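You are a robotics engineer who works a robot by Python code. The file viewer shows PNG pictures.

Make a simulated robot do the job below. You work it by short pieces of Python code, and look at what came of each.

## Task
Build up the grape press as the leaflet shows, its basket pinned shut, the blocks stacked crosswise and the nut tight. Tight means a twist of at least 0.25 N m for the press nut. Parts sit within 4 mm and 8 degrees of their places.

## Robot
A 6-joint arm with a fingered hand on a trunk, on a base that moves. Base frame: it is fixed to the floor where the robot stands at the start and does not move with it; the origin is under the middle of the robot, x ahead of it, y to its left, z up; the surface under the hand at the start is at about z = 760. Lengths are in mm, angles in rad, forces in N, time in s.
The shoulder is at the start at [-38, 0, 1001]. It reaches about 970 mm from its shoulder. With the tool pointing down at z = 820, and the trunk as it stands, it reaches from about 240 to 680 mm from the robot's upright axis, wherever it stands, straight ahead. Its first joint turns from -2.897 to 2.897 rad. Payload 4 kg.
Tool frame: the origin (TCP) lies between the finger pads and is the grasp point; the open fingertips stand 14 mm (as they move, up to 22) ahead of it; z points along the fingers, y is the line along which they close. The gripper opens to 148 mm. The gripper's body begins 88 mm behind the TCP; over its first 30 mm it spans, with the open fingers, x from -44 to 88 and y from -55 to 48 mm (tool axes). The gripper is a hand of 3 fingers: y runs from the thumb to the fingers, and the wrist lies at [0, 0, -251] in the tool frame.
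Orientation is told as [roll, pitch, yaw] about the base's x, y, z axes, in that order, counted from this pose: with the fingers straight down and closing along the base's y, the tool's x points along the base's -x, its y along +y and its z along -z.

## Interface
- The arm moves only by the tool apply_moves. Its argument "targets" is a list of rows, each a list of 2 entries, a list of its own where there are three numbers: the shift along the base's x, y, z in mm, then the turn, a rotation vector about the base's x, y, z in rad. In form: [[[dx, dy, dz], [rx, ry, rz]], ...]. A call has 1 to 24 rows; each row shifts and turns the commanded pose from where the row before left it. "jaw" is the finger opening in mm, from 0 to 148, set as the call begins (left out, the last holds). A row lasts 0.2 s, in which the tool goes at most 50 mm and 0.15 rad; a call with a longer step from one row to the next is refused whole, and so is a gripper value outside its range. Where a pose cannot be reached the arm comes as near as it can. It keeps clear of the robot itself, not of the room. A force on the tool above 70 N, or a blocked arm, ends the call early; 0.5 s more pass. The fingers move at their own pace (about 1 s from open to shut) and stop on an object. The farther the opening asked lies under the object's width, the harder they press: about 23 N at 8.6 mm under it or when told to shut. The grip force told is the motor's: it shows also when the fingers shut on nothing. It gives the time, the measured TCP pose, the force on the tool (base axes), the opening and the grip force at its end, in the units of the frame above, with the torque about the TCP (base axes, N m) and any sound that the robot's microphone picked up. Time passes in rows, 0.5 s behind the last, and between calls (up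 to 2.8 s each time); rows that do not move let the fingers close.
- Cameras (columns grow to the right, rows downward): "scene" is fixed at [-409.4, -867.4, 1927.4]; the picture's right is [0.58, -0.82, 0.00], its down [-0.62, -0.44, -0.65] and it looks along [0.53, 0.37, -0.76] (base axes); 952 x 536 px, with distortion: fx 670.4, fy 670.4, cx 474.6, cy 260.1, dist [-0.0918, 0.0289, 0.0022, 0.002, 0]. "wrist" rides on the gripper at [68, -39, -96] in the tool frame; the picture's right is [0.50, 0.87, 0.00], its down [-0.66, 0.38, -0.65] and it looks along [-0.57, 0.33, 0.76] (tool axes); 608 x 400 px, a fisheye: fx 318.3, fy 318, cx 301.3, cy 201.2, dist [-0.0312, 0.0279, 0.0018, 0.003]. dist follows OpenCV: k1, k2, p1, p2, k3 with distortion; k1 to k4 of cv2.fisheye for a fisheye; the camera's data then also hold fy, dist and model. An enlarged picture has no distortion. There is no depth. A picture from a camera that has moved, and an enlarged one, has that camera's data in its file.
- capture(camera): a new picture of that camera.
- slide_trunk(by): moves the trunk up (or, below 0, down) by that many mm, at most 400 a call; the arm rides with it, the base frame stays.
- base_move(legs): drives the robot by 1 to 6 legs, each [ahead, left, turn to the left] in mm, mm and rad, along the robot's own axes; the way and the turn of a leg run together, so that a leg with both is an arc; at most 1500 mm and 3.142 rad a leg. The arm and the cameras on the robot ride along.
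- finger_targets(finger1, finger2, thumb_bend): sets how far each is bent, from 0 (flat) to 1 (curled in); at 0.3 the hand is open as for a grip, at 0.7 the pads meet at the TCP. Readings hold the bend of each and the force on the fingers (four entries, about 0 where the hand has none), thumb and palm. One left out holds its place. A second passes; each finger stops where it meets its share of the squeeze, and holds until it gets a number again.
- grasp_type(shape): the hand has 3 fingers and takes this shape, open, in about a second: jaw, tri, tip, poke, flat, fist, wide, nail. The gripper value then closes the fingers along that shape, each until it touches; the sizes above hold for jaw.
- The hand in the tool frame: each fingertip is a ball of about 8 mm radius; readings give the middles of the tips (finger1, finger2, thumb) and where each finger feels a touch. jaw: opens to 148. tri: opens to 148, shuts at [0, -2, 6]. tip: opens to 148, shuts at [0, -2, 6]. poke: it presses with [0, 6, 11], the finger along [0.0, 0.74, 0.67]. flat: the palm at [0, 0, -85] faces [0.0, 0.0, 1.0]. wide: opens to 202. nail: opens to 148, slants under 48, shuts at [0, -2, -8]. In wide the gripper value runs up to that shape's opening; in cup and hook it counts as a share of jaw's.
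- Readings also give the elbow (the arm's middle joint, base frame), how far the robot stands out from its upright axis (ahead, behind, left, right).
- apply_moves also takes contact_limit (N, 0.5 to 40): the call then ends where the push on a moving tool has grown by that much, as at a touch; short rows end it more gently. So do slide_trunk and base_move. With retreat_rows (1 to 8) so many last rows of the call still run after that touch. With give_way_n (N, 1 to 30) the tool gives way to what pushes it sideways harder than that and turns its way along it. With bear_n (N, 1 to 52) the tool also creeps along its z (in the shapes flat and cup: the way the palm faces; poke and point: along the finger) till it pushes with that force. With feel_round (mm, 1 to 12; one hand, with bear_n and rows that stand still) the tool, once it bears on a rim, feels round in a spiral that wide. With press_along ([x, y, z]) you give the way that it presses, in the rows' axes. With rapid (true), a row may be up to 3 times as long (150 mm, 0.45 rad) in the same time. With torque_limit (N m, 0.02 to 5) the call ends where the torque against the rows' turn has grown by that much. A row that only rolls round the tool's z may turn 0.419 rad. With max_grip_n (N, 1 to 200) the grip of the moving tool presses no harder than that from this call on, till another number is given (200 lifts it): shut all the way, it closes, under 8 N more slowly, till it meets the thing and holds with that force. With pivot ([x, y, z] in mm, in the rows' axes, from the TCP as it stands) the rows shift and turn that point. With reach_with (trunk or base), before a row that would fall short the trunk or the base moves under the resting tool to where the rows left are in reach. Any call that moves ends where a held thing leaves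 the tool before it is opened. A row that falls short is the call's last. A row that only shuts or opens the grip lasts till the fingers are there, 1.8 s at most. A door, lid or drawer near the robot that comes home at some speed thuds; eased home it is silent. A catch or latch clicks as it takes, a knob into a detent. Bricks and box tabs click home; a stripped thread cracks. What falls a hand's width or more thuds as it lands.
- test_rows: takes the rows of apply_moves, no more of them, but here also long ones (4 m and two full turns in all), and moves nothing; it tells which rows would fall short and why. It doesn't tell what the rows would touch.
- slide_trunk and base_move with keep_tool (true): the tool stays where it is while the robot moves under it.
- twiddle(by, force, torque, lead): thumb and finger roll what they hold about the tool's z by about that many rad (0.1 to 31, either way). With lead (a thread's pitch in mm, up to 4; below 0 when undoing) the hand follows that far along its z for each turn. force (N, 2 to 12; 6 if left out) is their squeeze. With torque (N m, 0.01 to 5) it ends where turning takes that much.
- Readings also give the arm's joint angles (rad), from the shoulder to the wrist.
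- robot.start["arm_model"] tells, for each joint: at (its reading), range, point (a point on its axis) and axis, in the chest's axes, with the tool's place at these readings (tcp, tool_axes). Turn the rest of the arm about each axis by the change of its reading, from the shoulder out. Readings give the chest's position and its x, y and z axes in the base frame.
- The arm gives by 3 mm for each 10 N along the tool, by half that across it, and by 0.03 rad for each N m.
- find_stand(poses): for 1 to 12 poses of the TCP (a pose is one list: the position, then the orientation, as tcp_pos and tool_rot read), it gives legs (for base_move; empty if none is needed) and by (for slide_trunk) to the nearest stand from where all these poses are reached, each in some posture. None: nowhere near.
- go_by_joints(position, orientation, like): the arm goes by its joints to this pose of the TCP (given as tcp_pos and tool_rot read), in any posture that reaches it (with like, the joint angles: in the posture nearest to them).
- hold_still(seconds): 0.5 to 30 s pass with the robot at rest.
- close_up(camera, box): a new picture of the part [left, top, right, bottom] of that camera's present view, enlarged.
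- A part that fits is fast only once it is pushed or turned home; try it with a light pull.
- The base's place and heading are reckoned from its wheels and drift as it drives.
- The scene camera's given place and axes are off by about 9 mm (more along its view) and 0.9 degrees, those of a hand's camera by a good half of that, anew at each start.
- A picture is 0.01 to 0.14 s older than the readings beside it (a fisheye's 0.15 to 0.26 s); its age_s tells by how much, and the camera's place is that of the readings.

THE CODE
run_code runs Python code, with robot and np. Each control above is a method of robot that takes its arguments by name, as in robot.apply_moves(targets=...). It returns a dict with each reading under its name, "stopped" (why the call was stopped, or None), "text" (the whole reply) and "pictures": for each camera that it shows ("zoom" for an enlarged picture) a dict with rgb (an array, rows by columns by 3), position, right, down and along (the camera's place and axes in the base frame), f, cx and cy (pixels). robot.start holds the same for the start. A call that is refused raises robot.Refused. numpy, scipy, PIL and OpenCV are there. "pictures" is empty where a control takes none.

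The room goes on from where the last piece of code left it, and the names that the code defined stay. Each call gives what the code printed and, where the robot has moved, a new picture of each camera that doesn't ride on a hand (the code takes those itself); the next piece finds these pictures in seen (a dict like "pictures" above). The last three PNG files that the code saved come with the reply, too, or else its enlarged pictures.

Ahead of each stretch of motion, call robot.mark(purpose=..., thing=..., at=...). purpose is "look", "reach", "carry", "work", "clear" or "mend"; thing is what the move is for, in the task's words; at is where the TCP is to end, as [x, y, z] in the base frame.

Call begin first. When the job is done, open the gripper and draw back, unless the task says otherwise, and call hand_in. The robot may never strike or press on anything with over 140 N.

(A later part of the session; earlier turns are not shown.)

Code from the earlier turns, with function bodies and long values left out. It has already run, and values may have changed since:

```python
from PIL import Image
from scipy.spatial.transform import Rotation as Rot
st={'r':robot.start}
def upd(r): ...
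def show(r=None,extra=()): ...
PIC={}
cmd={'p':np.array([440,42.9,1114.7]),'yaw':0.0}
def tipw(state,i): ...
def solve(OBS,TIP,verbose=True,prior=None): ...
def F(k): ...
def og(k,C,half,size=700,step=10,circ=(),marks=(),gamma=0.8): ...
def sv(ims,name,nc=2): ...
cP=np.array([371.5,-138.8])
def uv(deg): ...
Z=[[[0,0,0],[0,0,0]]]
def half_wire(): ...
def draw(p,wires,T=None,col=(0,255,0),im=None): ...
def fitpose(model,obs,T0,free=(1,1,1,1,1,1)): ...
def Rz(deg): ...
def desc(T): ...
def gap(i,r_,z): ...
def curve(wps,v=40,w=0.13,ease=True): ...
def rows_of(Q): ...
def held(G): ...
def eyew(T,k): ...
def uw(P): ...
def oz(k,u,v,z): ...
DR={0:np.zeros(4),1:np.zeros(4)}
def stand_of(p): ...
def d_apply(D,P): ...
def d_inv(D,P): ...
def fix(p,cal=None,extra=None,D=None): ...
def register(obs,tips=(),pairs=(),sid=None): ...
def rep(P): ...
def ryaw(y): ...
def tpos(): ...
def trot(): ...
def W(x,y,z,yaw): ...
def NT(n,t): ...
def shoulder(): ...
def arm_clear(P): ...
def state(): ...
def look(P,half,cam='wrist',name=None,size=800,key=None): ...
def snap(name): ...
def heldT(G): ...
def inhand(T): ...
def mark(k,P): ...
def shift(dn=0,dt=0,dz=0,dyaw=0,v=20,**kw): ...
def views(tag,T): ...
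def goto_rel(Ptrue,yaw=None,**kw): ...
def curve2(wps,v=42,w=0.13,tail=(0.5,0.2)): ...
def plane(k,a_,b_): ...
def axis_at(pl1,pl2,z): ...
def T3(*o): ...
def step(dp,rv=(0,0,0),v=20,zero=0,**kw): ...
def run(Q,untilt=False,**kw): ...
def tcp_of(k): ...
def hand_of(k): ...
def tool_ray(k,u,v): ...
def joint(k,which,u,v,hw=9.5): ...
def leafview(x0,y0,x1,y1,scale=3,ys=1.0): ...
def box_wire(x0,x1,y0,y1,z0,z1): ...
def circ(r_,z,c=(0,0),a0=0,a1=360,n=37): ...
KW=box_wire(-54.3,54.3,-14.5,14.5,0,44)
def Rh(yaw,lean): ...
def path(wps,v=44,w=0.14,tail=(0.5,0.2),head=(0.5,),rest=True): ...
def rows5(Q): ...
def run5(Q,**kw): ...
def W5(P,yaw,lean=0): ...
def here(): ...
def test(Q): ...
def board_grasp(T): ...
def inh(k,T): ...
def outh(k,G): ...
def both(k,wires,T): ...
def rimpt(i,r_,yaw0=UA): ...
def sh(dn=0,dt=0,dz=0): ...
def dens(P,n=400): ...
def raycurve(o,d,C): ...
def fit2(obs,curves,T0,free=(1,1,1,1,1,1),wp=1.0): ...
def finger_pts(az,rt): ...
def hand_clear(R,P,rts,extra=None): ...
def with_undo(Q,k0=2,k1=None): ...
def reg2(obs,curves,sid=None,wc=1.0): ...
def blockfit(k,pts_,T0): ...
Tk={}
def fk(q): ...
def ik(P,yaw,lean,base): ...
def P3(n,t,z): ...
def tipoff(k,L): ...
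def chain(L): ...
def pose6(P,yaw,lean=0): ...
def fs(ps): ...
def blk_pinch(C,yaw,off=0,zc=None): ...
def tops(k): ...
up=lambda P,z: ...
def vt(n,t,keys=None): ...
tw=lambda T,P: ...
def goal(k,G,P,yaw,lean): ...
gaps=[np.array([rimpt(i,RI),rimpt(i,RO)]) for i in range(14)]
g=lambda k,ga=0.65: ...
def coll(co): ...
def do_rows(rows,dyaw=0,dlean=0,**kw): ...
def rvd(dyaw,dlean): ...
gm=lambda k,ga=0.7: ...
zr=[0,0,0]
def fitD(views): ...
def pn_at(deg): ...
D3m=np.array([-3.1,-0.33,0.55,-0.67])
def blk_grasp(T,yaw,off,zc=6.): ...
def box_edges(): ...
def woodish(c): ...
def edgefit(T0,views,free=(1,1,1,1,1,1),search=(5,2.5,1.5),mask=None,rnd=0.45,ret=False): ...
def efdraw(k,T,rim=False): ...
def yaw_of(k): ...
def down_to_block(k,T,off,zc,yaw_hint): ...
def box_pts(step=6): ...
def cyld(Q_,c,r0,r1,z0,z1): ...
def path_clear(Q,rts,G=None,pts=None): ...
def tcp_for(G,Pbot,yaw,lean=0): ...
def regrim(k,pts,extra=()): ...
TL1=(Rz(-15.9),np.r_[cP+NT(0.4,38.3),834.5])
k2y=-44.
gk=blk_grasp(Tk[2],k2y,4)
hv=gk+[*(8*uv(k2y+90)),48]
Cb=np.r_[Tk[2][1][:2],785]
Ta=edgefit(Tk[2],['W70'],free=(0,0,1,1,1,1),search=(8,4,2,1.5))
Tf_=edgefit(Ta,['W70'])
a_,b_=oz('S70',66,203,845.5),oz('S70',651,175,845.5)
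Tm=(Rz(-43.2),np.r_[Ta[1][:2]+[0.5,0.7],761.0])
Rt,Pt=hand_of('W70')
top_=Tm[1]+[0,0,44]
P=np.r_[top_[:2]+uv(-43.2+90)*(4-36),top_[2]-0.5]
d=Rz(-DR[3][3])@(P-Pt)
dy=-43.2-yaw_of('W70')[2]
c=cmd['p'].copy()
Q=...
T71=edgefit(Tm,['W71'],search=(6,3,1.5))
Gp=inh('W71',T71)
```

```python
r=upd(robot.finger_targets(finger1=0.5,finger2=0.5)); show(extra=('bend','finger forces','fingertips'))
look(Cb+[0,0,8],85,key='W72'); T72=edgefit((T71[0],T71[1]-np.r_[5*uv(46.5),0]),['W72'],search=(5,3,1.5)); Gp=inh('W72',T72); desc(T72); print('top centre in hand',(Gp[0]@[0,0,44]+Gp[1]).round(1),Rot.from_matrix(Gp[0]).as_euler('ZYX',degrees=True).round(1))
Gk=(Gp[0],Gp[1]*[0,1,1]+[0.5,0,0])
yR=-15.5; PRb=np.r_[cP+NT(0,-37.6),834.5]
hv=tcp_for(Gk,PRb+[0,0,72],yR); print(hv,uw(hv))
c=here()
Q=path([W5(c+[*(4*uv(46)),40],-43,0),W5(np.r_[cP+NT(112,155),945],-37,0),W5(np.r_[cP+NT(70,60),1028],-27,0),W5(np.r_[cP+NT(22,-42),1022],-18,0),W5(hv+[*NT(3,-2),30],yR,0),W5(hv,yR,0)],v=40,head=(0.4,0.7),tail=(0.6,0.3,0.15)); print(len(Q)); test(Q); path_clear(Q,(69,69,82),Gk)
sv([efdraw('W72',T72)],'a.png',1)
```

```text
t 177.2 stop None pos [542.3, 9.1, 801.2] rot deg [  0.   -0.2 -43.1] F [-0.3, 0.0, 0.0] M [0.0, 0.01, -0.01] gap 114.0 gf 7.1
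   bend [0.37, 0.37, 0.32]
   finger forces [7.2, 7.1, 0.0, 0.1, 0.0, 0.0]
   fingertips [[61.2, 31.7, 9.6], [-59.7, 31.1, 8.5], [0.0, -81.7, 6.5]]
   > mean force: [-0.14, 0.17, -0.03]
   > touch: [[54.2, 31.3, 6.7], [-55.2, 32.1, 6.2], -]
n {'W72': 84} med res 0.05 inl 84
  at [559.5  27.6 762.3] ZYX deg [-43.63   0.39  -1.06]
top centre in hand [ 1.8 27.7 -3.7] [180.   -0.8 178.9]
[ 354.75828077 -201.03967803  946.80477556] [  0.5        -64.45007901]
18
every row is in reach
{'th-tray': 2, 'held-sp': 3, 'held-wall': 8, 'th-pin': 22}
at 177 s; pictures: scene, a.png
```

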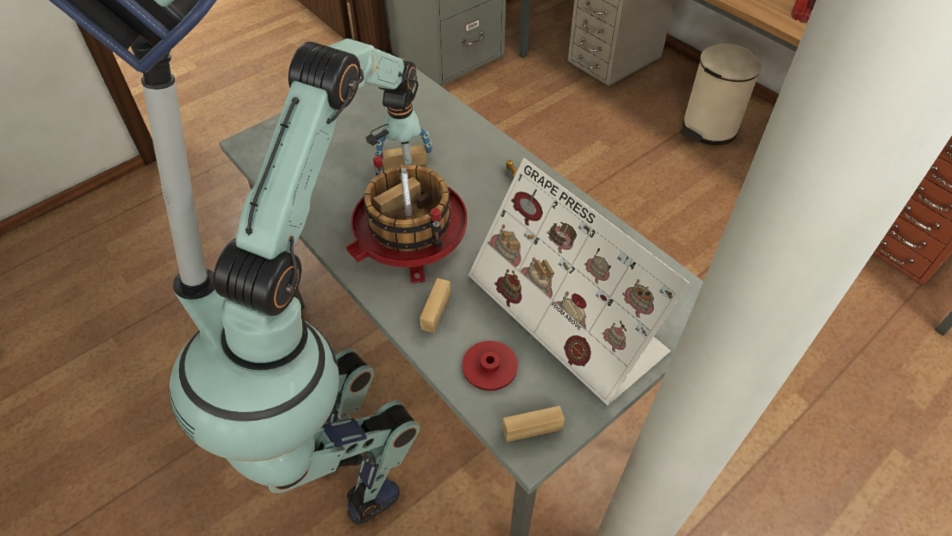

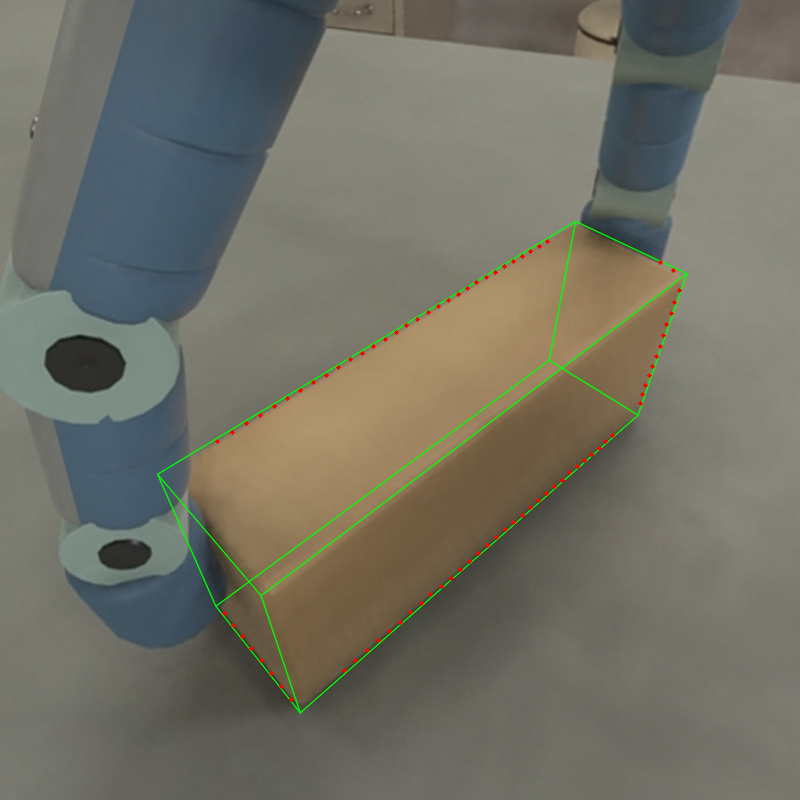

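```python
Tq=outh('W72',inh('W71',T71)); Tq=(Tq[0],Tq[1]-np.r_[4*uv(46.5),0]+[0,0,-0.2])
T72=edgefit(Tq,['W72'],free=(1,1,1,1,1,0),search=(4,2,1.5)); Gk=inh('W72',T72); print('top centre in hand',(Gk[0]@[0,0,44]+Gk[1]).round(1),Rot.from_matrix(Gk[0]).as_euler('ZYX',degrees=True).round(1))
hv=tcp_for(Gk,PRb+[0,0,72],yR); print(hv,uw(hv))
Q=path([W5(c+[*(5*uv(46)),40],-43,0),W5(np.r_[cP+NT(114,158),950],-37,0),W5(np.r_[cP+NT(78,55),1034],-27,0),W5(np.r_[cP+NT(26,-52),1030],-18,0),W5(hv+[*NT(3,-3),32],yR,0),W5(hv,yR,0)],v=40,head=(0.4,0.7),tail=(0.6,0.3,0.15)); print(len(Q)); test(Q); path_clear(Q,(69,69,82),Gk)
```

```text
n {'W72': 84} med res 0.11 inl 73
top centre in hand [ 2.3 31.8 -0.1] [-179.1    0.7  174.4]
[ 355.81806808 -202.04148446  950.24111871] [  1.78896445 -65.13223435]
18
every row is in reach
{'th-tray': 2, 'held-sp': 9, 'held-wall': 9, 'th-pin': 24}
at 177 s; pictures: scene
```

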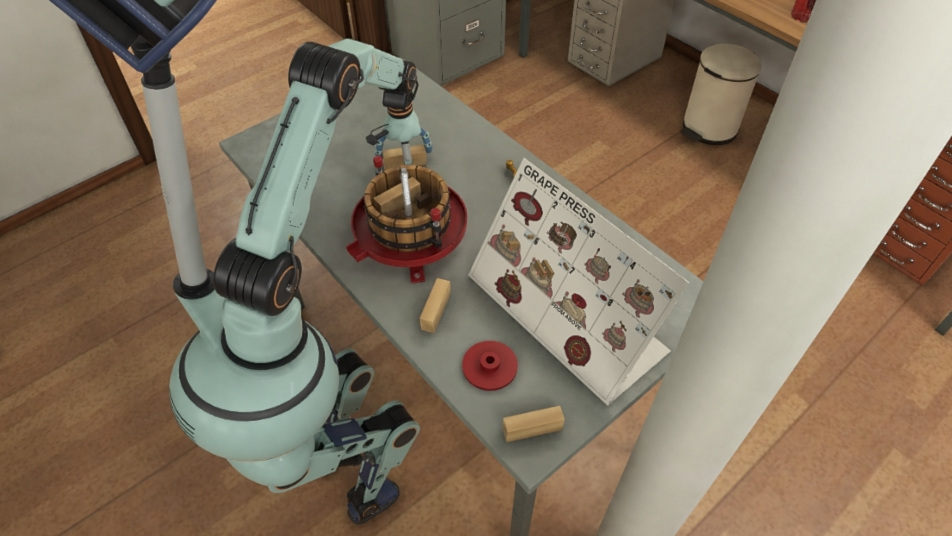

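```python
Gk=(Gp[0],Gp[1]*[0,1,1]+[0.8,0,1.5])
hv=tcp_for(Gk,PRb+[0,0,73],yR); print(hv,uw(hv))
Q=path([W5(c+[*(5*uv(46)),40],-43,0),W5(np.r_[cP+NT(114,158),950],-37,0),W5(np.r_[cP+NT(80,55),1038],-27,0),W5(np.r_[cP+NT(28,-56),1034],-18,0),W5(hv+[*NT(3,-3),32],yR,0),W5(hv,yR,0)],v=40,head=(0.4,0.7),tail=(0.6,0.3,0.15)); path_clear(Q,(69,69,82),Gk)
robot.mark(purpose='carry',thing='second block',at=[float(v) for v in rep(tcp_for(Gk,PRb,yR))])
r=run5(Q); show(extra=('bend','finger forces','fingertips'))
r=upd(robot.finger_targets(thumb_bend=0.05)); show(extra=('finger forces','fingertips'))
snap('W73f'); Tg=outh('W73f',Gk); desc(Tg); print(uw(Tg[1]))
look(np.r_[cP+NT(0,-15),905],105,key='W73',size=1000); look(np.r_[cP+NT(0,-30),925],120,cam='scene',key='S73',size=1000)
T73=edgefit(Tg,['W73'],search=(5,3,1.5)); desc(T73)
sv([draw(PIC['W73'],gaps,None,im=efdraw('W73',T73))],'a.png',1); sv([both('S73',KW,T73)],'b.png',1)
```

```text
[ 355.04736991 -201.11984955  949.30477556] [  0.8        -64.45007901]
{'th-tray': 2, 'held-sp': 14, 'held-wall': 9, 'th-pin': 23}
t 180.7 stop None pos [358.7, -202.0, 947.1] rot deg [  0.   -0.1 -15.5] F [-0.4, -0.8, -1.1] M [-0.05, 0.01, 0.01] gap 114.0 gf 6.9
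   bend [0.37, 0.37, 0.32]
   finger forces [7.1, 7.2, 0.0, 0.0, 0.0, 0.1]
   fingertips [[61.2, 31.7, 9.6], [-59.7, 31.1, 8.5], [-0.4, -81.7, 6.0]]
   > touch: [[55.6, 32.3, 5.9], [-55.1, 32.6, 6.5], -]
   > joints allow a turn about the tool's z of: [4.363, -1.396]
t 181.7 stop None pos [358.7, -202.0, 947.3] rot deg [  0.   -0.1 -15.5] F [0.0, 0.7, -1.0] M [-0.05, 0.0, 0.03] gap 139.5 gf 7.5
   finger forces [7.1, 7.1, 0.1, 0.1, 0.0, 0.1]
   fingertips [[61.2, 31.7, 9.6], [-59.7, 31.1, 8.5], [0.0, -108.1, -9.2]]
   > mean force: [-0.25, -0.11, -0.91]
   > touch: [[55.2, 32.7, 5.8], [-55.7, 32.1, 6.9], -]
  at [ 363.1 -176.4  905.1] ZYX deg [-16.19   0.66  -1.04]
[  1.94228823 -38.5014659 ]
n {'W73': 84} med res 0.09 inl 82
  at [ 361.7 -176.2  906.4] ZYX deg [-16.48   0.33  -1.5 ]
at 182 s; pictures: scene, a.png, b.png
```

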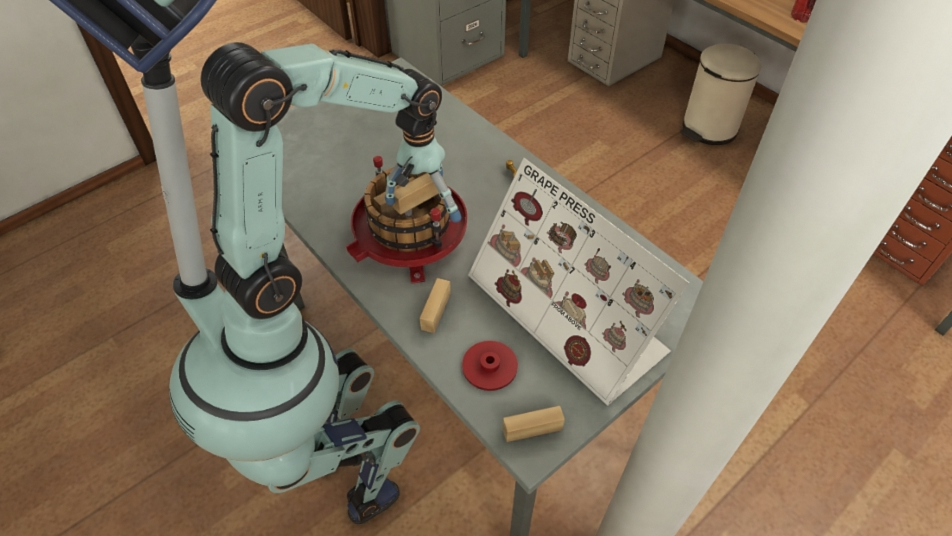

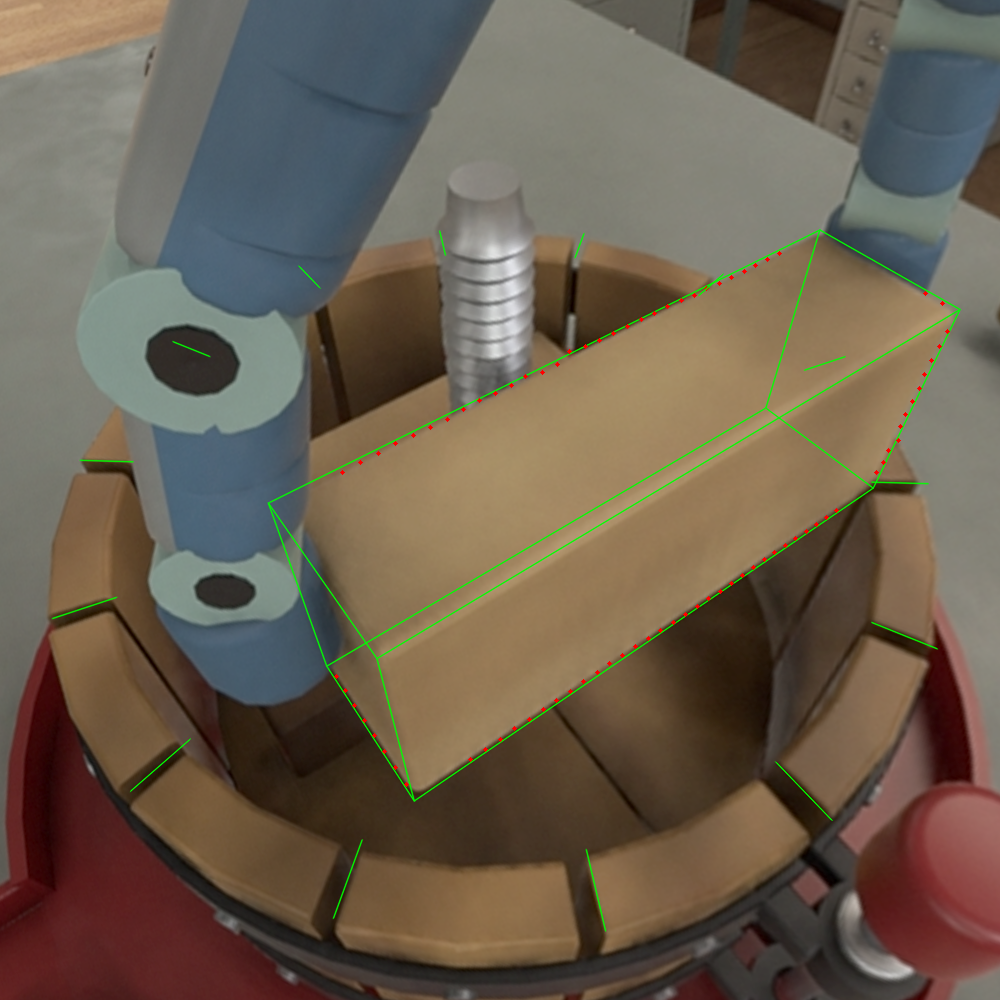

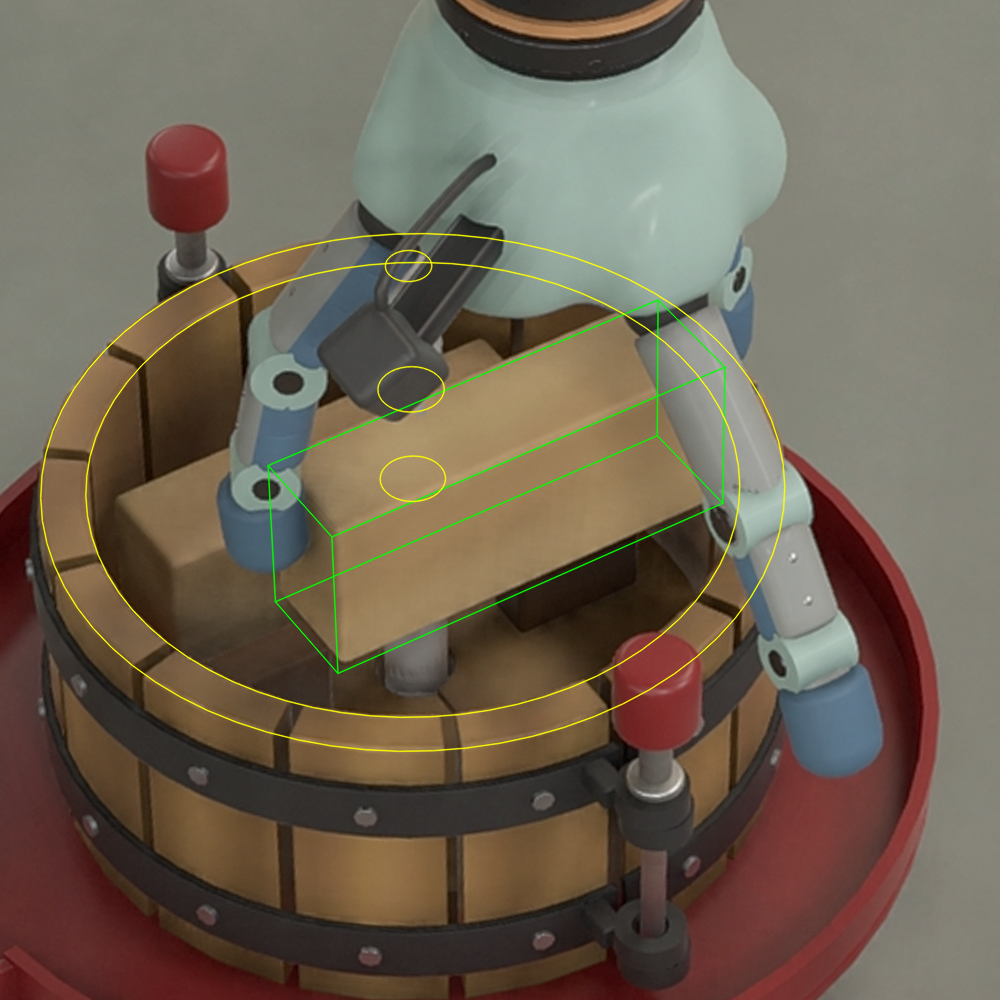

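```python
Gk=inh('W73',T73)
regrim('W73',[(577,861),(352,850),(182,745),(116,603),(131,468),(768,773),(868,629),(873,488),(574,264),(318,303)],[('spt','W73',485,181)])
Tw=outh('W73',Gk); desc(Tw); print(uw(Tw[1]))
T73=edgefit(Tw,['W73','S73'],search=(3,2,1.5)); desc(T73); print(uw(T73[1]))
Gk=inh('W73',T73); print('top centre in hand',(Gk[0]@[0,0,44]+Gk[1]).round(1),Rot.from_matrix(Gk[0]).as_euler('ZYX',degrees=True).round(1))
Rt,Pt=hand_of('W73'); print(uw(Pt),Pt[2],yaw_of('W73'))
for tip in st['r']['fingertips']: w=Rt@tip+Pt; print(uw(w).round(1),np.linalg.norm(uw(w)).round(1))
sv([efdraw('W73',T73,True),efdraw('S73',T73,True)],'a.png'); Image.open('a.png').resize((1800,900),Image.LANCZOS).save('a.png')
```

```text
drift [-0.95  0.02  1.88 -0.42] pts [0.4 0.6 0.7 0.6 0.1 0.2 0.8 1.3 0.2 2.3 0.3] curves []
  at [ 363.4 -176.   907.7] ZYX deg [-16.23   0.33  -1.5 ]
[  2.10108977 -38.05311502]
n {'W73': 83, 'S73': 70} med res 0.13 inl 146
  at [ 363.5 -176.1  907.5] ZYX deg [-16.33   0.15  -1.83]
[  2.23477528 -38.04532164]
top centre in hand [ 1.8 28.1 -3.2] [-179.6   -0.3  178.1]
[  3.94999048 -64.75015281] 948.2135896495521 [  0.02442307  -0.09893245 -15.96963565]
[-57.  -32.5] 65.6
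[ 63.9 -34.1] 72.5
[   3.1 -172.8] 172.9
at 182 s; pictures: a.png
```

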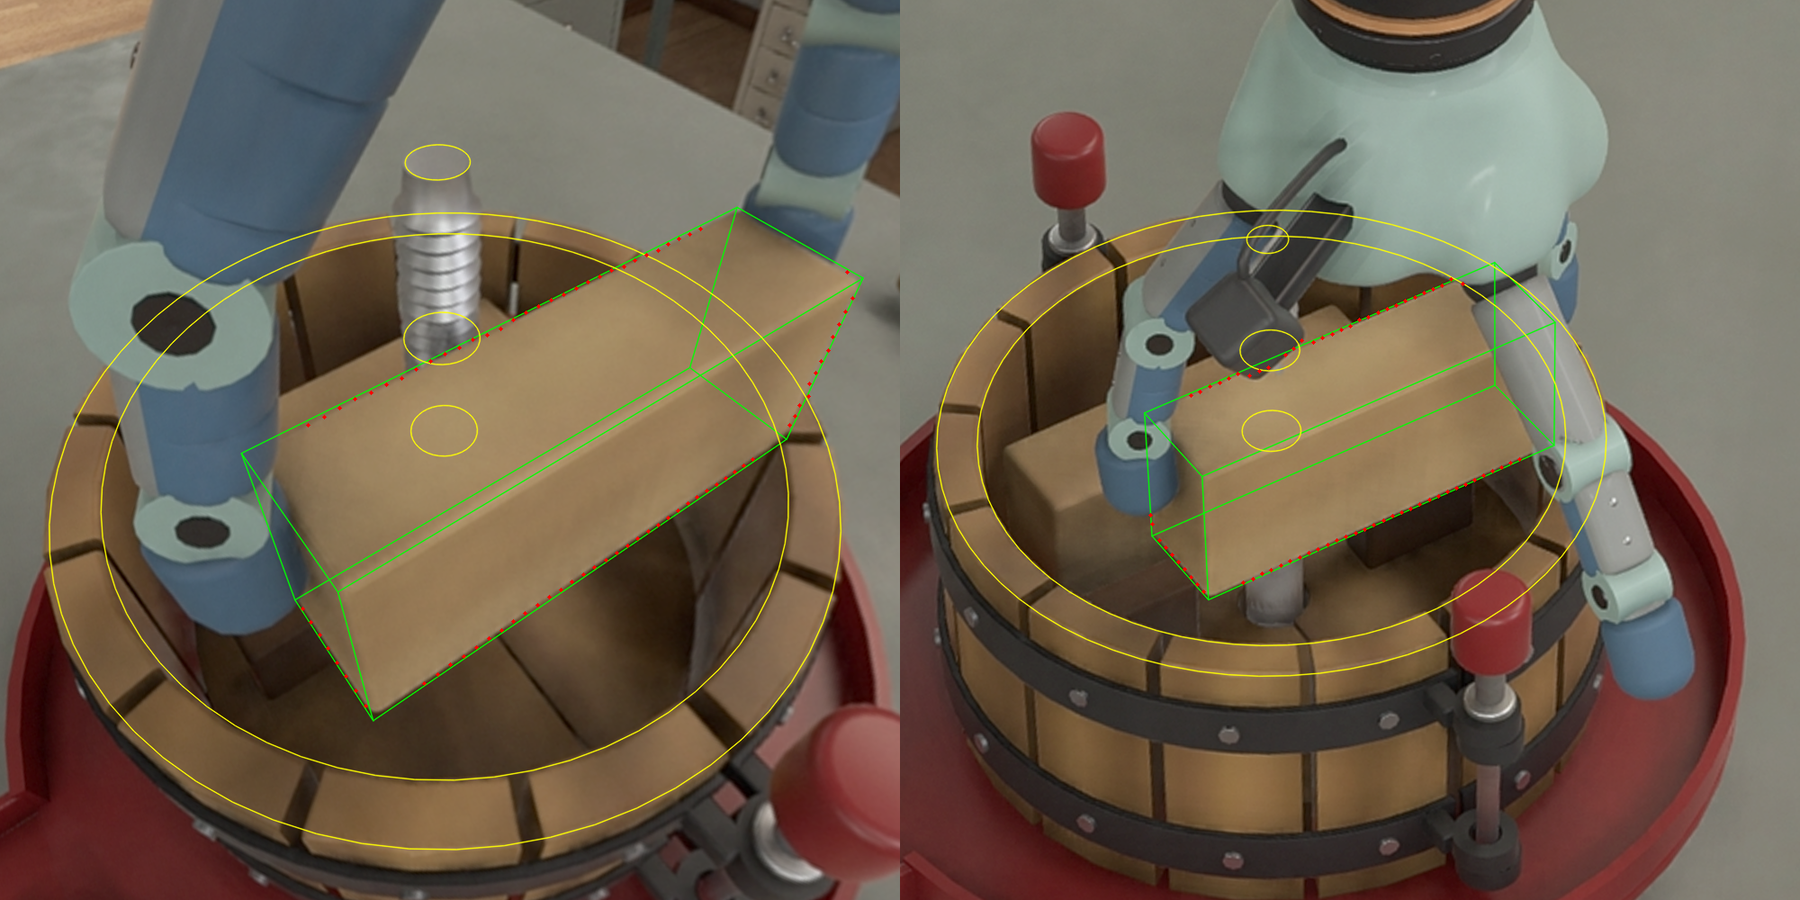

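```python
rv=rvd(0.6,0)
rows=[[sh(-1.4,0.2,-2).tolist(),(rv*0.6).tolist()],[sh(-1.0,0.1,-3).tolist(),(rv*0.4).tolist()]]+[[[0,0,-5.],zr]]*12+[[[0,0,-3.],zr]]+[[[0,0,-2.],zr]]*3+Z*2
r=do_rows(rows,0.6,0,contact_limit=4); show(extra=('finger forces',))
snap('W74f'); Tg=outh('W74f',Gk); desc(Tg); print(uw(Tg[1]))
look(np.r_[cP+NT(0,-25),875],95,key='W74',size=900); look(np.r_[cP+NT(0,-30),890],110,cam='scene',key='S74',size=900)
sv([draw(PIC['W74'],gaps,None,im=draw(PIC['W74'],KW,Tg)),draw(PIC['S74'],KW,Tg)],'a.png')
```

```text
t 186.1 stop stopped in row 20: the force on the tool changed by as much as was asked; the commanded pose now lies on the row's line, as far along as the tool got pos [355.4, -199.1, 875.0] rot deg [  0.2  -0.2 -15. ] F [0.2, -0.3, -0.3] M [0.04, -0.06, 0.04] gap 140.7 gf 7.9
   finger forces [7.2, 7.4, 0.0, 0.0, 0.0, 0.1]
   > mean force: [0.69, 0.06, 4.01]
   > touch: [[55.1, 33.1, 6.2], [-55.1, 32.8, 5.6], -]
   > joints allow a turn about the tool's z of: [4.538, -1.396]
   > stopped in row 20: the force on the tool changed by as much as was asked; the commanded pose now lies on the row's line, as far along as the tool got
  at [ 361.5 -174.   836.8] ZYX deg [-15.86   0.09  -1.69]
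[ -0.26599326 -36.58105878]
at 186 s; pictures: scene, a.png
```

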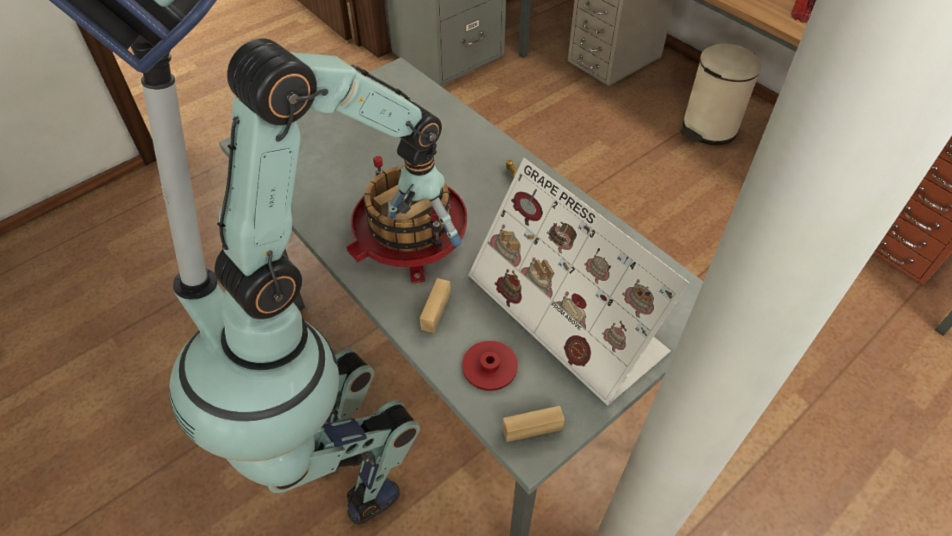

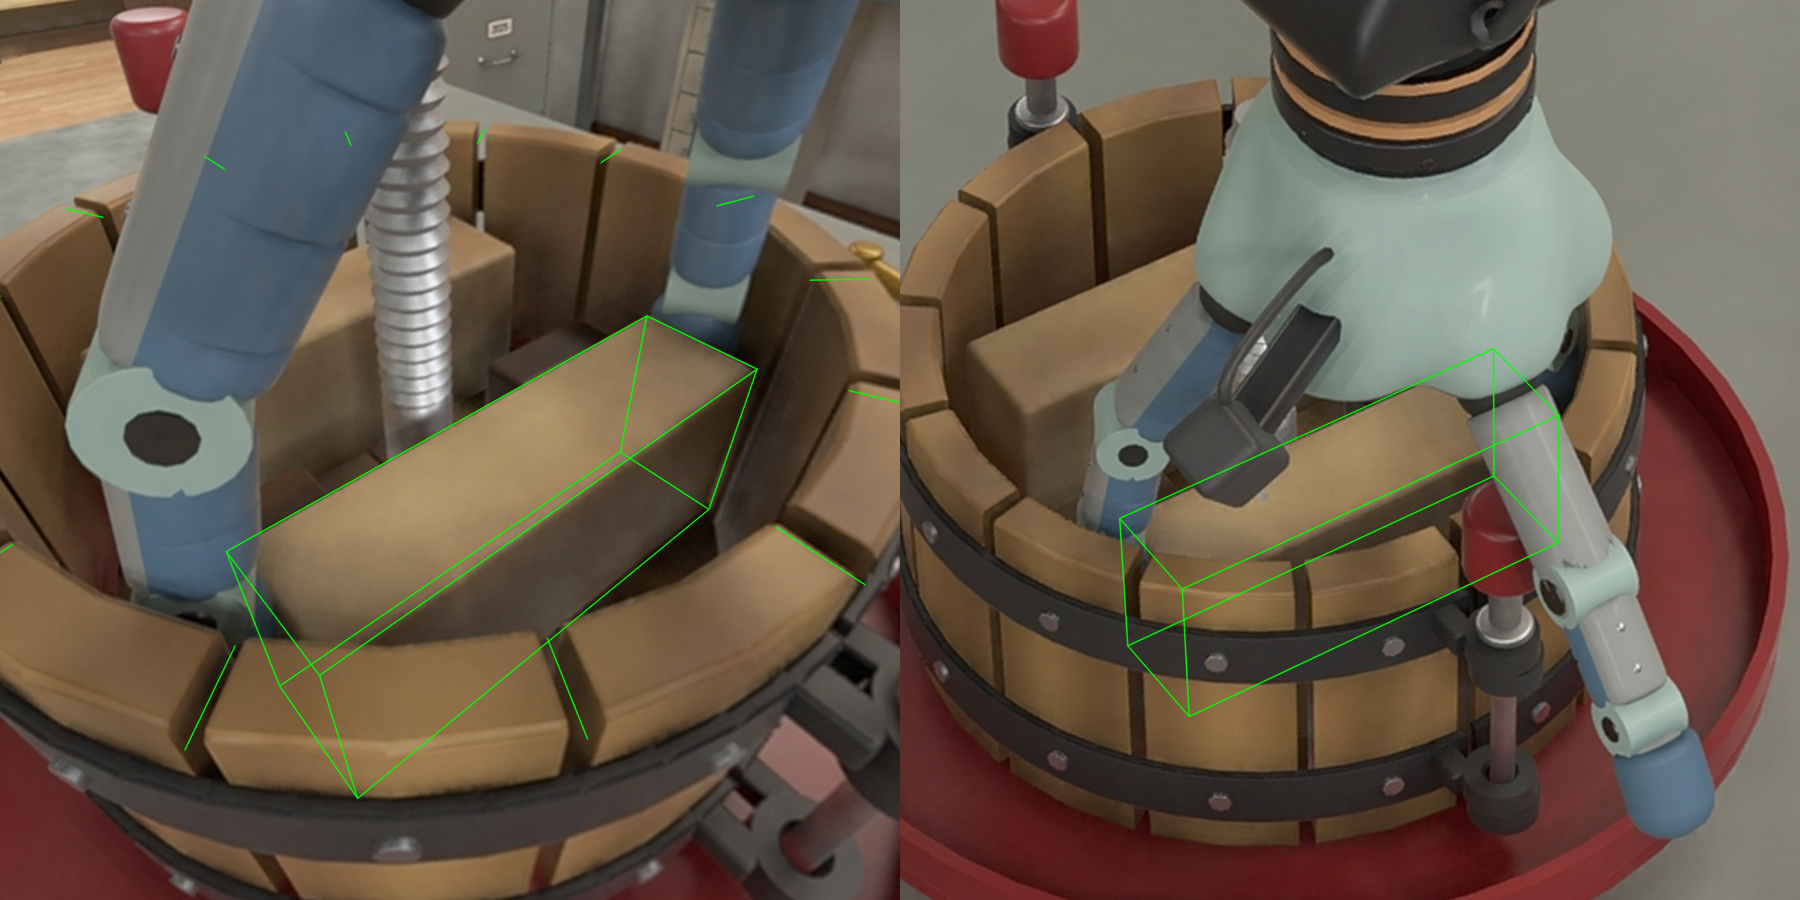

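```python
regrim('W74',[(552,628),(228,635),(772,522),(848,386),(812,268),(603,157),(479,139),(103,213)])
Tw=outh('W74',Gk); desc(Tw); print(uw(Tw[1]),uw(Tw[0]@[0,0,44]+Tw[1]))
def inside(k,P):
    o=np.array(F(k)['position']); 
    if P[2]>899: return True
    X_=P+(o-P)*(899.5-P[2])/(o[2]-P[2]); return np.linalg.norm(X_[:2]-cP)<78
T74=edgefit(Tw,['W74','S74'],search=(3,2,1.5),mask=inside,free=(0,0,1,1,1,1)); desc(T74); print(uw(T74[1]),uw(T74[0]@[0,0,44]+T74[1]))
```

```text
drift [-0.81 -0.09  0.72 -0.22] pts [0.7 0.4 0.7 0.5 1.2 0.2 0.3 0.5] curves []
  at [ 361.2 -174.2  835.6] ZYX deg [-15.66   0.09  -1.69]
[ -0.48954886 -36.88546545] [ -0.4205505  -35.58395203]
n {'W74': 56, 'S74': 18} med res 0.22 inl 68
  at [ 367.7 -176.4  836.9] ZYX deg [-15.47   0.09  -1.69]
[  6.3964137  -37.19655493] [  6.4611238  -35.89482125]
at 186 s; pictures: none, as the robot has not moved
```

```python
robot.mark(purpose='clear',thing='second block',at=[345.,-210.,962.])
r=upd(robot.finger_targets(finger1=0.34,finger2=0.34)); show(extra=('finger forces','fingertips'))
assert max(r['finger forces'][:2])<2.5
c=cmd['p'].copy(); y0=cmd['yaw']
Q=path([[*(c+sh(0,-0.3,22)),y0,0],[*(c+sh(-0.5,-1,50)),y0,0],[*(c+sh(-7,-10,88)),y0+3,0]],v=26,head=(0.3,0.6),tail=(0.7,0.3)); test(Q)
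r=run5(Q); show(extra=('finger forces',))
TR1=(Rz(-15.6),np.r_[cP+NT(-0.3,-37),834.5])
look(np.r_[cP+NT(0,-15),880],105,key='W75',size=900); look(np.r_[cP+NT(0,0),870],95,cam='scene',key='S75',size=900)
sv([draw(PIC['W75'],gaps,None,im=draw(PIC['W75'],KW,TR1,im=draw(PIC['W75'],KW,TL1))),draw(PIC['S75'],KW,TR1,im=draw(PIC['S75'],KW,TL1))],'a.png')
```

```text
t 187.4 stop None pos [355.4, -199.1, 875.0] rot deg [  0.1  -0.1 -15. ] F [-0.3, -0.1, 0.4] M [0.02, 0.03, 0.01] gap 145.9 gf 0.1
   finger forces [0.0, 0.0, 0.0, 0.0, 0.0, 0.0]
   fingertips [[63.2, 37.2, 7.6], [-63.1, 37.1, 6.5], [0.1, -109.8, -11.1]]
   > mean force: [0.23, -0.13, 0.22]
every row is in reach
t 189.3 stop None pos [345.1, -207.8, 961.8] rot deg [  0.1  -0.2 -12.1] F [-1.5, -0.1, 0.5] M [0.01, -0.02, -0.03] gap 145.8 gf 0.1
   finger forces [0.0, 0.1, 0.0, 0.0, 0.1, 0.0]
   > joints allow a turn about the tool's z of: [4.538, -1.396]
at 189 s; pictures: scene, a.png
```

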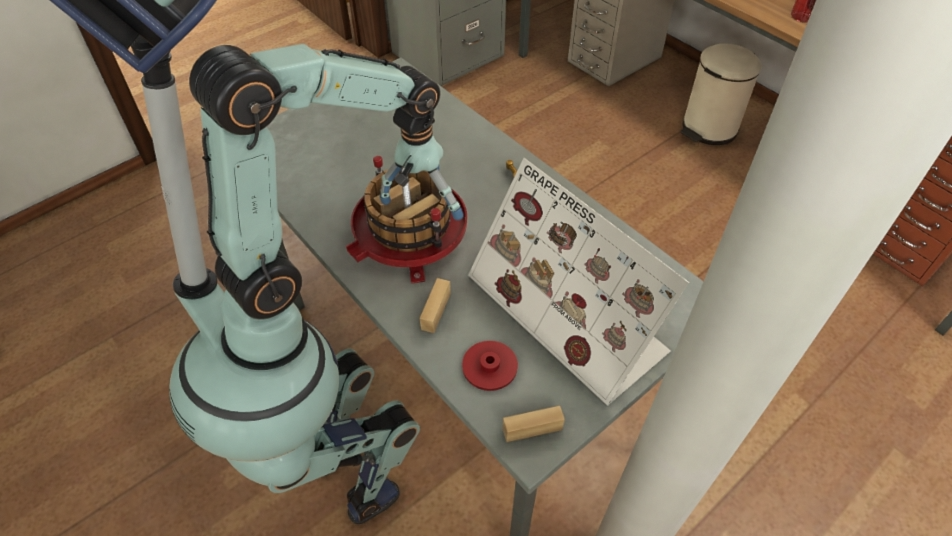

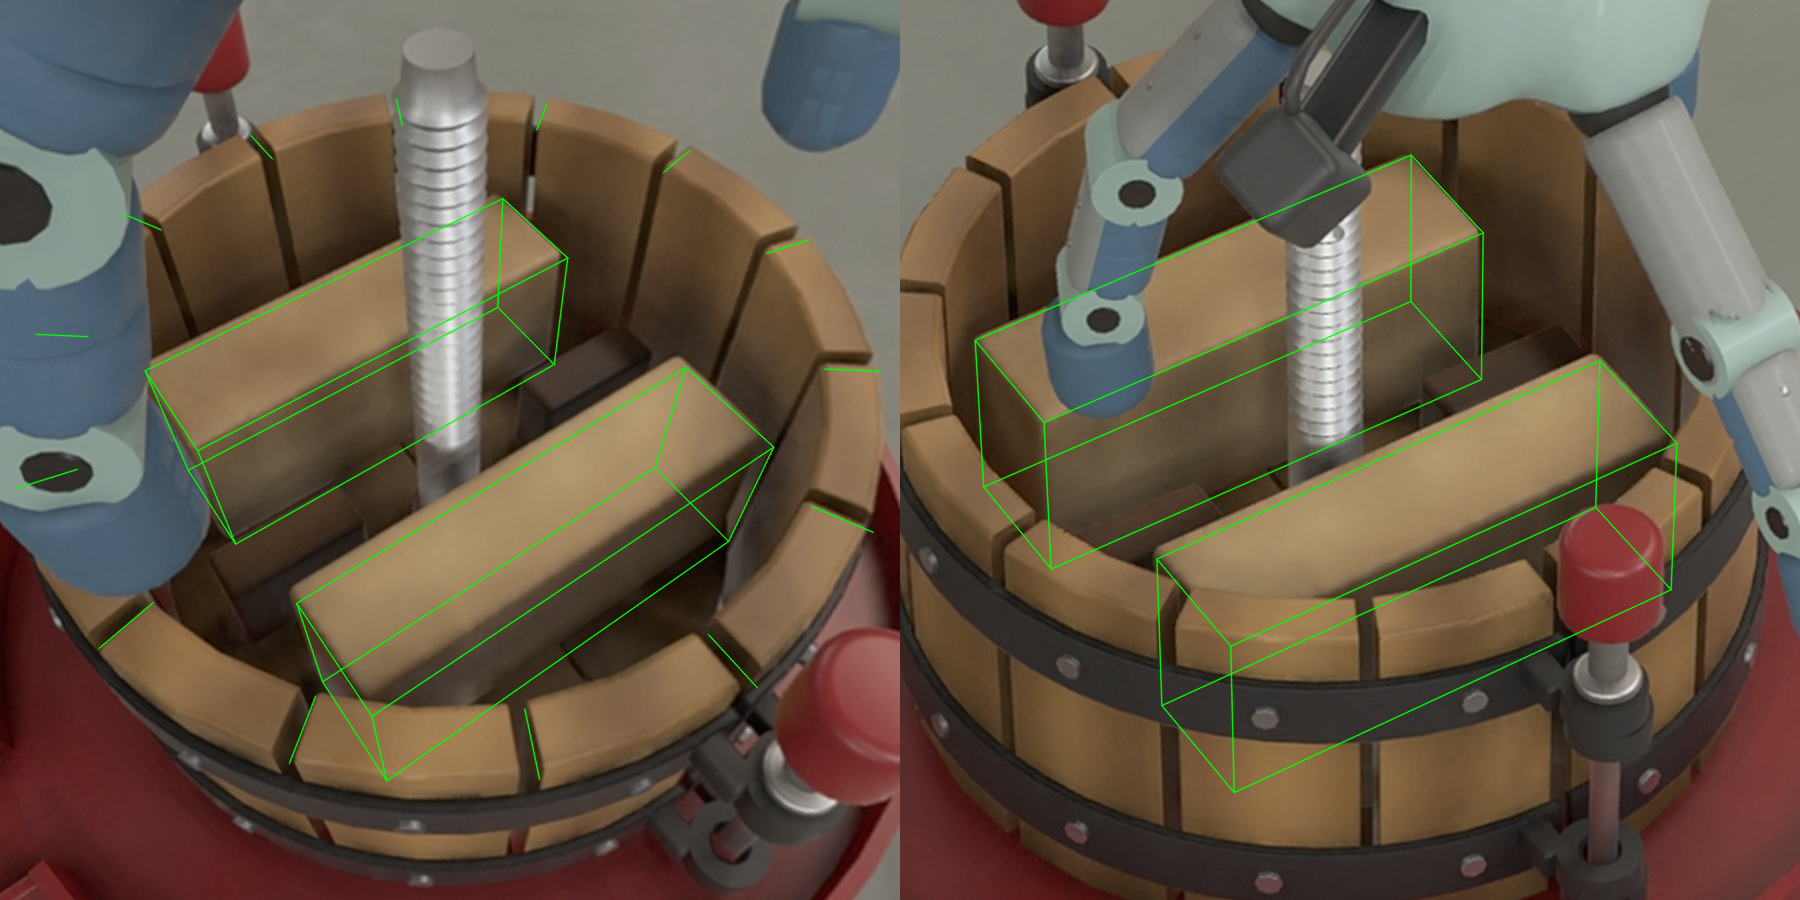

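```python
regrim('W75',[(518,704),(307,689),(143,597),(707,626),(808,497),(821,361),(762,245),(660,166),(533,123),(267,155),(156,227)],[('spt','W75',439,49)])
TLm=edgefit(TL1,['W75','S75'],search=(4,2,1.5),mask=inside,free=(0,0,1,1,1,1)); desc(TLm); print(uw(TLm[1])); A=[efdraw('W75',TLm),efdraw('S75',TLm)]
TRm=edgefit((TR1[0],TR1[1]+[*NT(0,1.5),0]),['W75','S75'],search=(4,2,1.5),mask=inside,free=(0,0,1,1,1,1)); desc(TRm); print(uw(TRm[1])); A+=[efdraw('W75',TRm),efdraw('S75',TRm)]
sv(A[2:],'a.png'); sv(A[:2],'b.png')
```

```text
drift [-0.91 -1.22 -0.68 -0.36] pts [0.4 0.5 0.5 0.6 0.4 0.2 0.4 0.3 0.3 0.5 0.6 0.5] curves []
n {'W75': 68, 'S75': 55} med res 0.21 inl 110
  at [ 379.7 -103.5  838.2] ZYX deg [-15.75   0.     0.  ]
[-1.50727198 36.21423991]
n {'W75': 81, 'S75': 40} med res 0.13 inl 112
  at [ 361.6 -172.6  836.7] ZYX deg [-15.73   0.     0.  ]
[ -0.53691014 -35.2620004 ]
at 189 s; pictures: a.png, b.png
```

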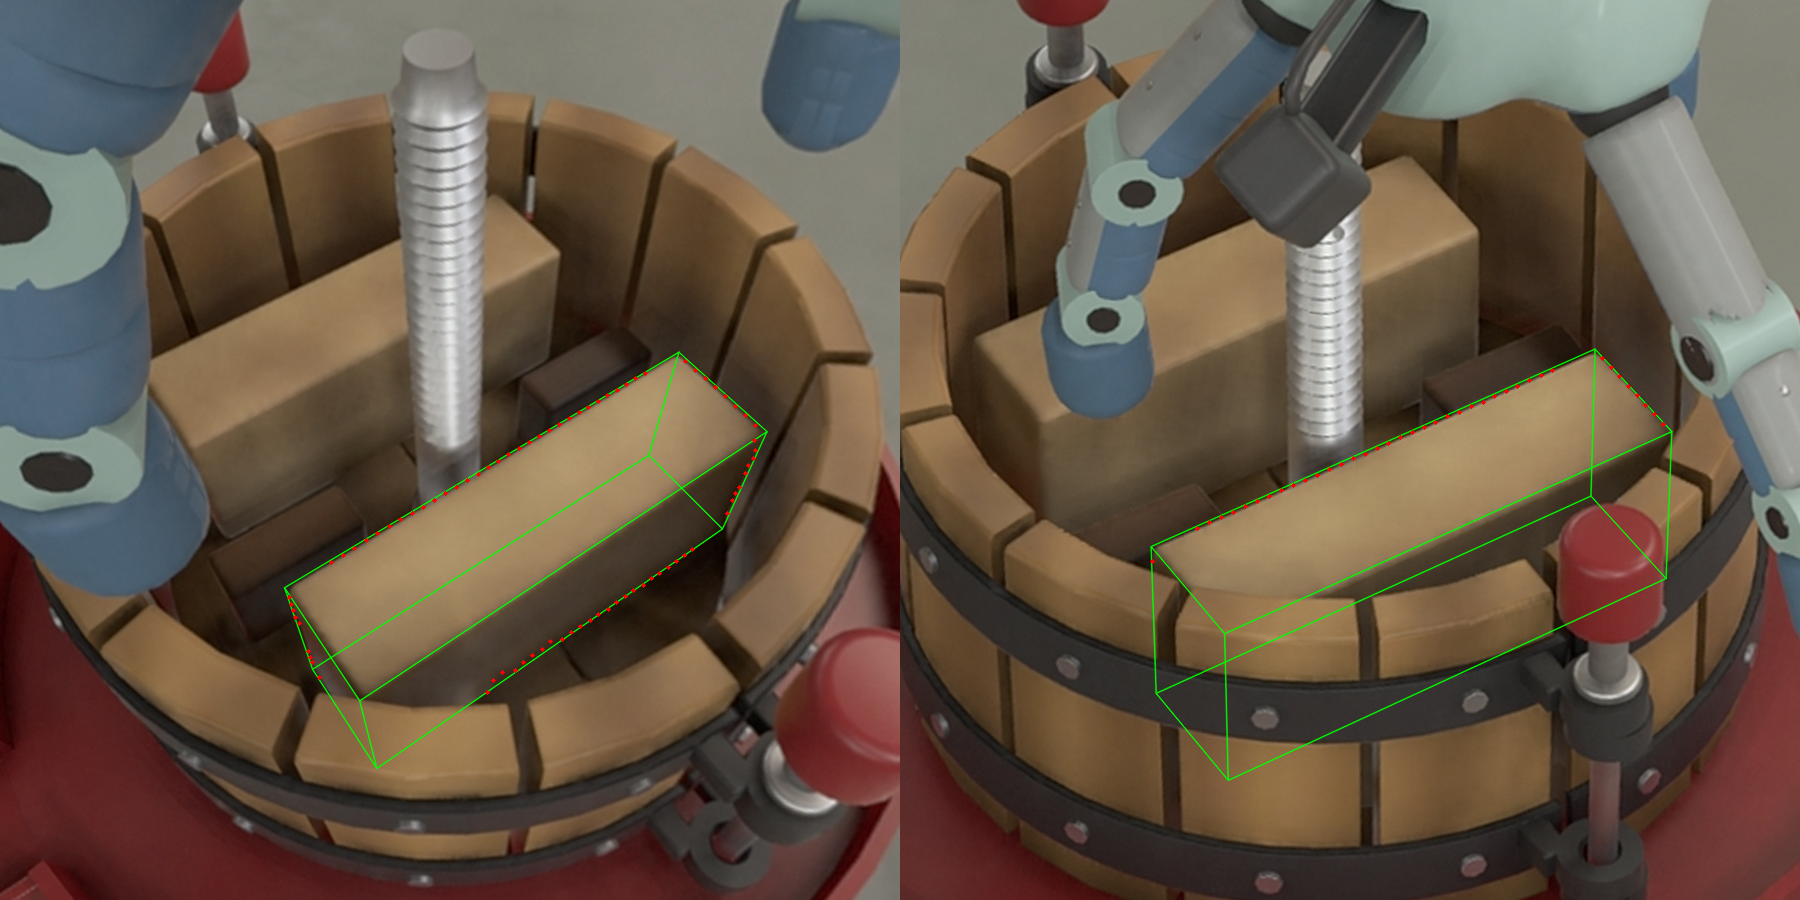

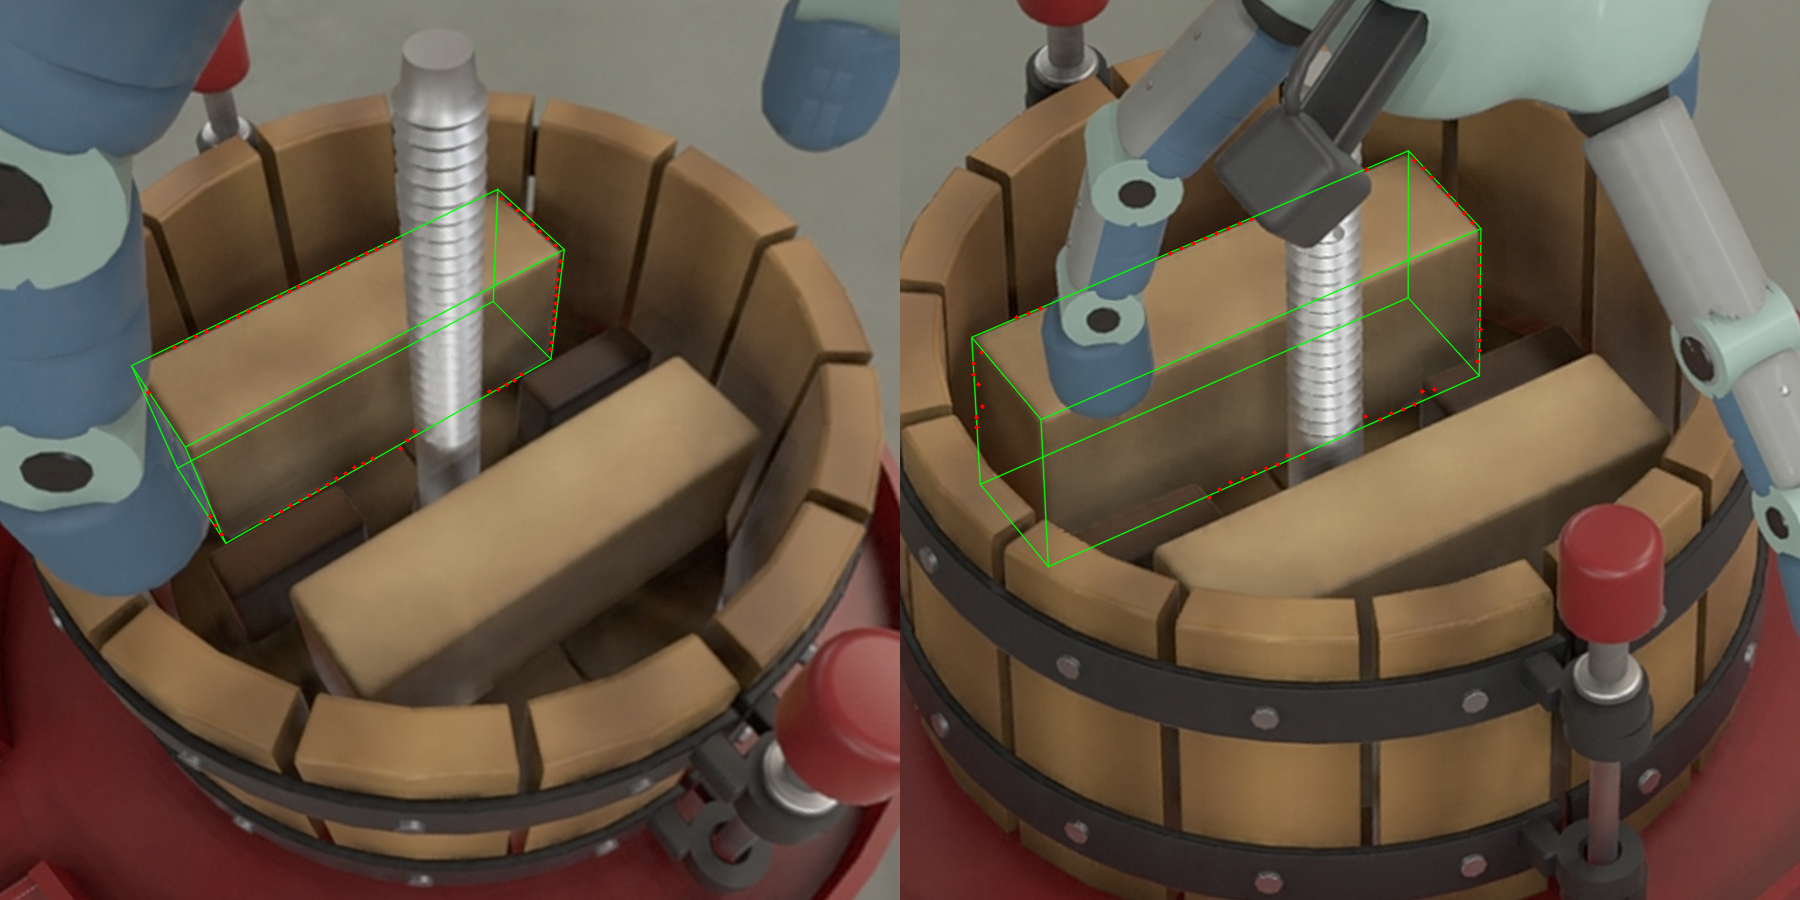

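```python
def freeze(k):
    PIC[k]['state']=dict(PIC[k]['state']); PIC[k]['state']['stand']='f'+k; DR['f'+k]=DR[3].copy()
freeze('W75')
regrim('W69',[(505,703),(293,684),(138,586),(698,633),(806,506),(822,368),(771,253),(672,171),(548,125),(280,150)],[('spt','W69',440,33)]); freeze('W69')
TLm=edgefit(TL1,['W69','W75','S75','S69'],search=(4,2,1.5),mask=inside,free=(0,0,1,1,1,1)); desc(TLm); print(uw(TLm[1]))
zb=TLm[1][2]
for vs in (['W75'],['S75'],['W75','S75']):
    TRm=edgefit((TR1[0],np.r_[cP+NT(0,-35),zb]),vs,search=(3,2,1.5),mask=inside,free=(0,0,1,1,1,0)); print(vs,uw(TRm[1]).round(2))
DR[3]=D3m.copy()
```

```text
drift [-4.39 -0.05 -1.59 -0.9 ] pts [0.2 0.6 0.4 0.5 0.4 1.  0.3 0.3 0.7 0.7 1.1] curves []
n {'W69': 63, 'W75': 71, 'S75': 58, 'S69': 66} med res 0.24 inl 197
  at [ 381.9 -101.7  835.7] ZYX deg [-16.17   0.     0.  ]
[ 0.06319545 38.56651265]
n {'W75': 80} med res 0.29 inl 63
['W75'] [ -0.2  -34.77]
n {'S75': 40} med res 0.05 inl 39
['S75'] [  0.3 -34.5]
n {'W75': 80, 'S75': 40} med res 0.14 inl 100
['W75', 'S75'] [  0.09 -34.62]
at 189 s; pictures: none, as the robot has not moved
```

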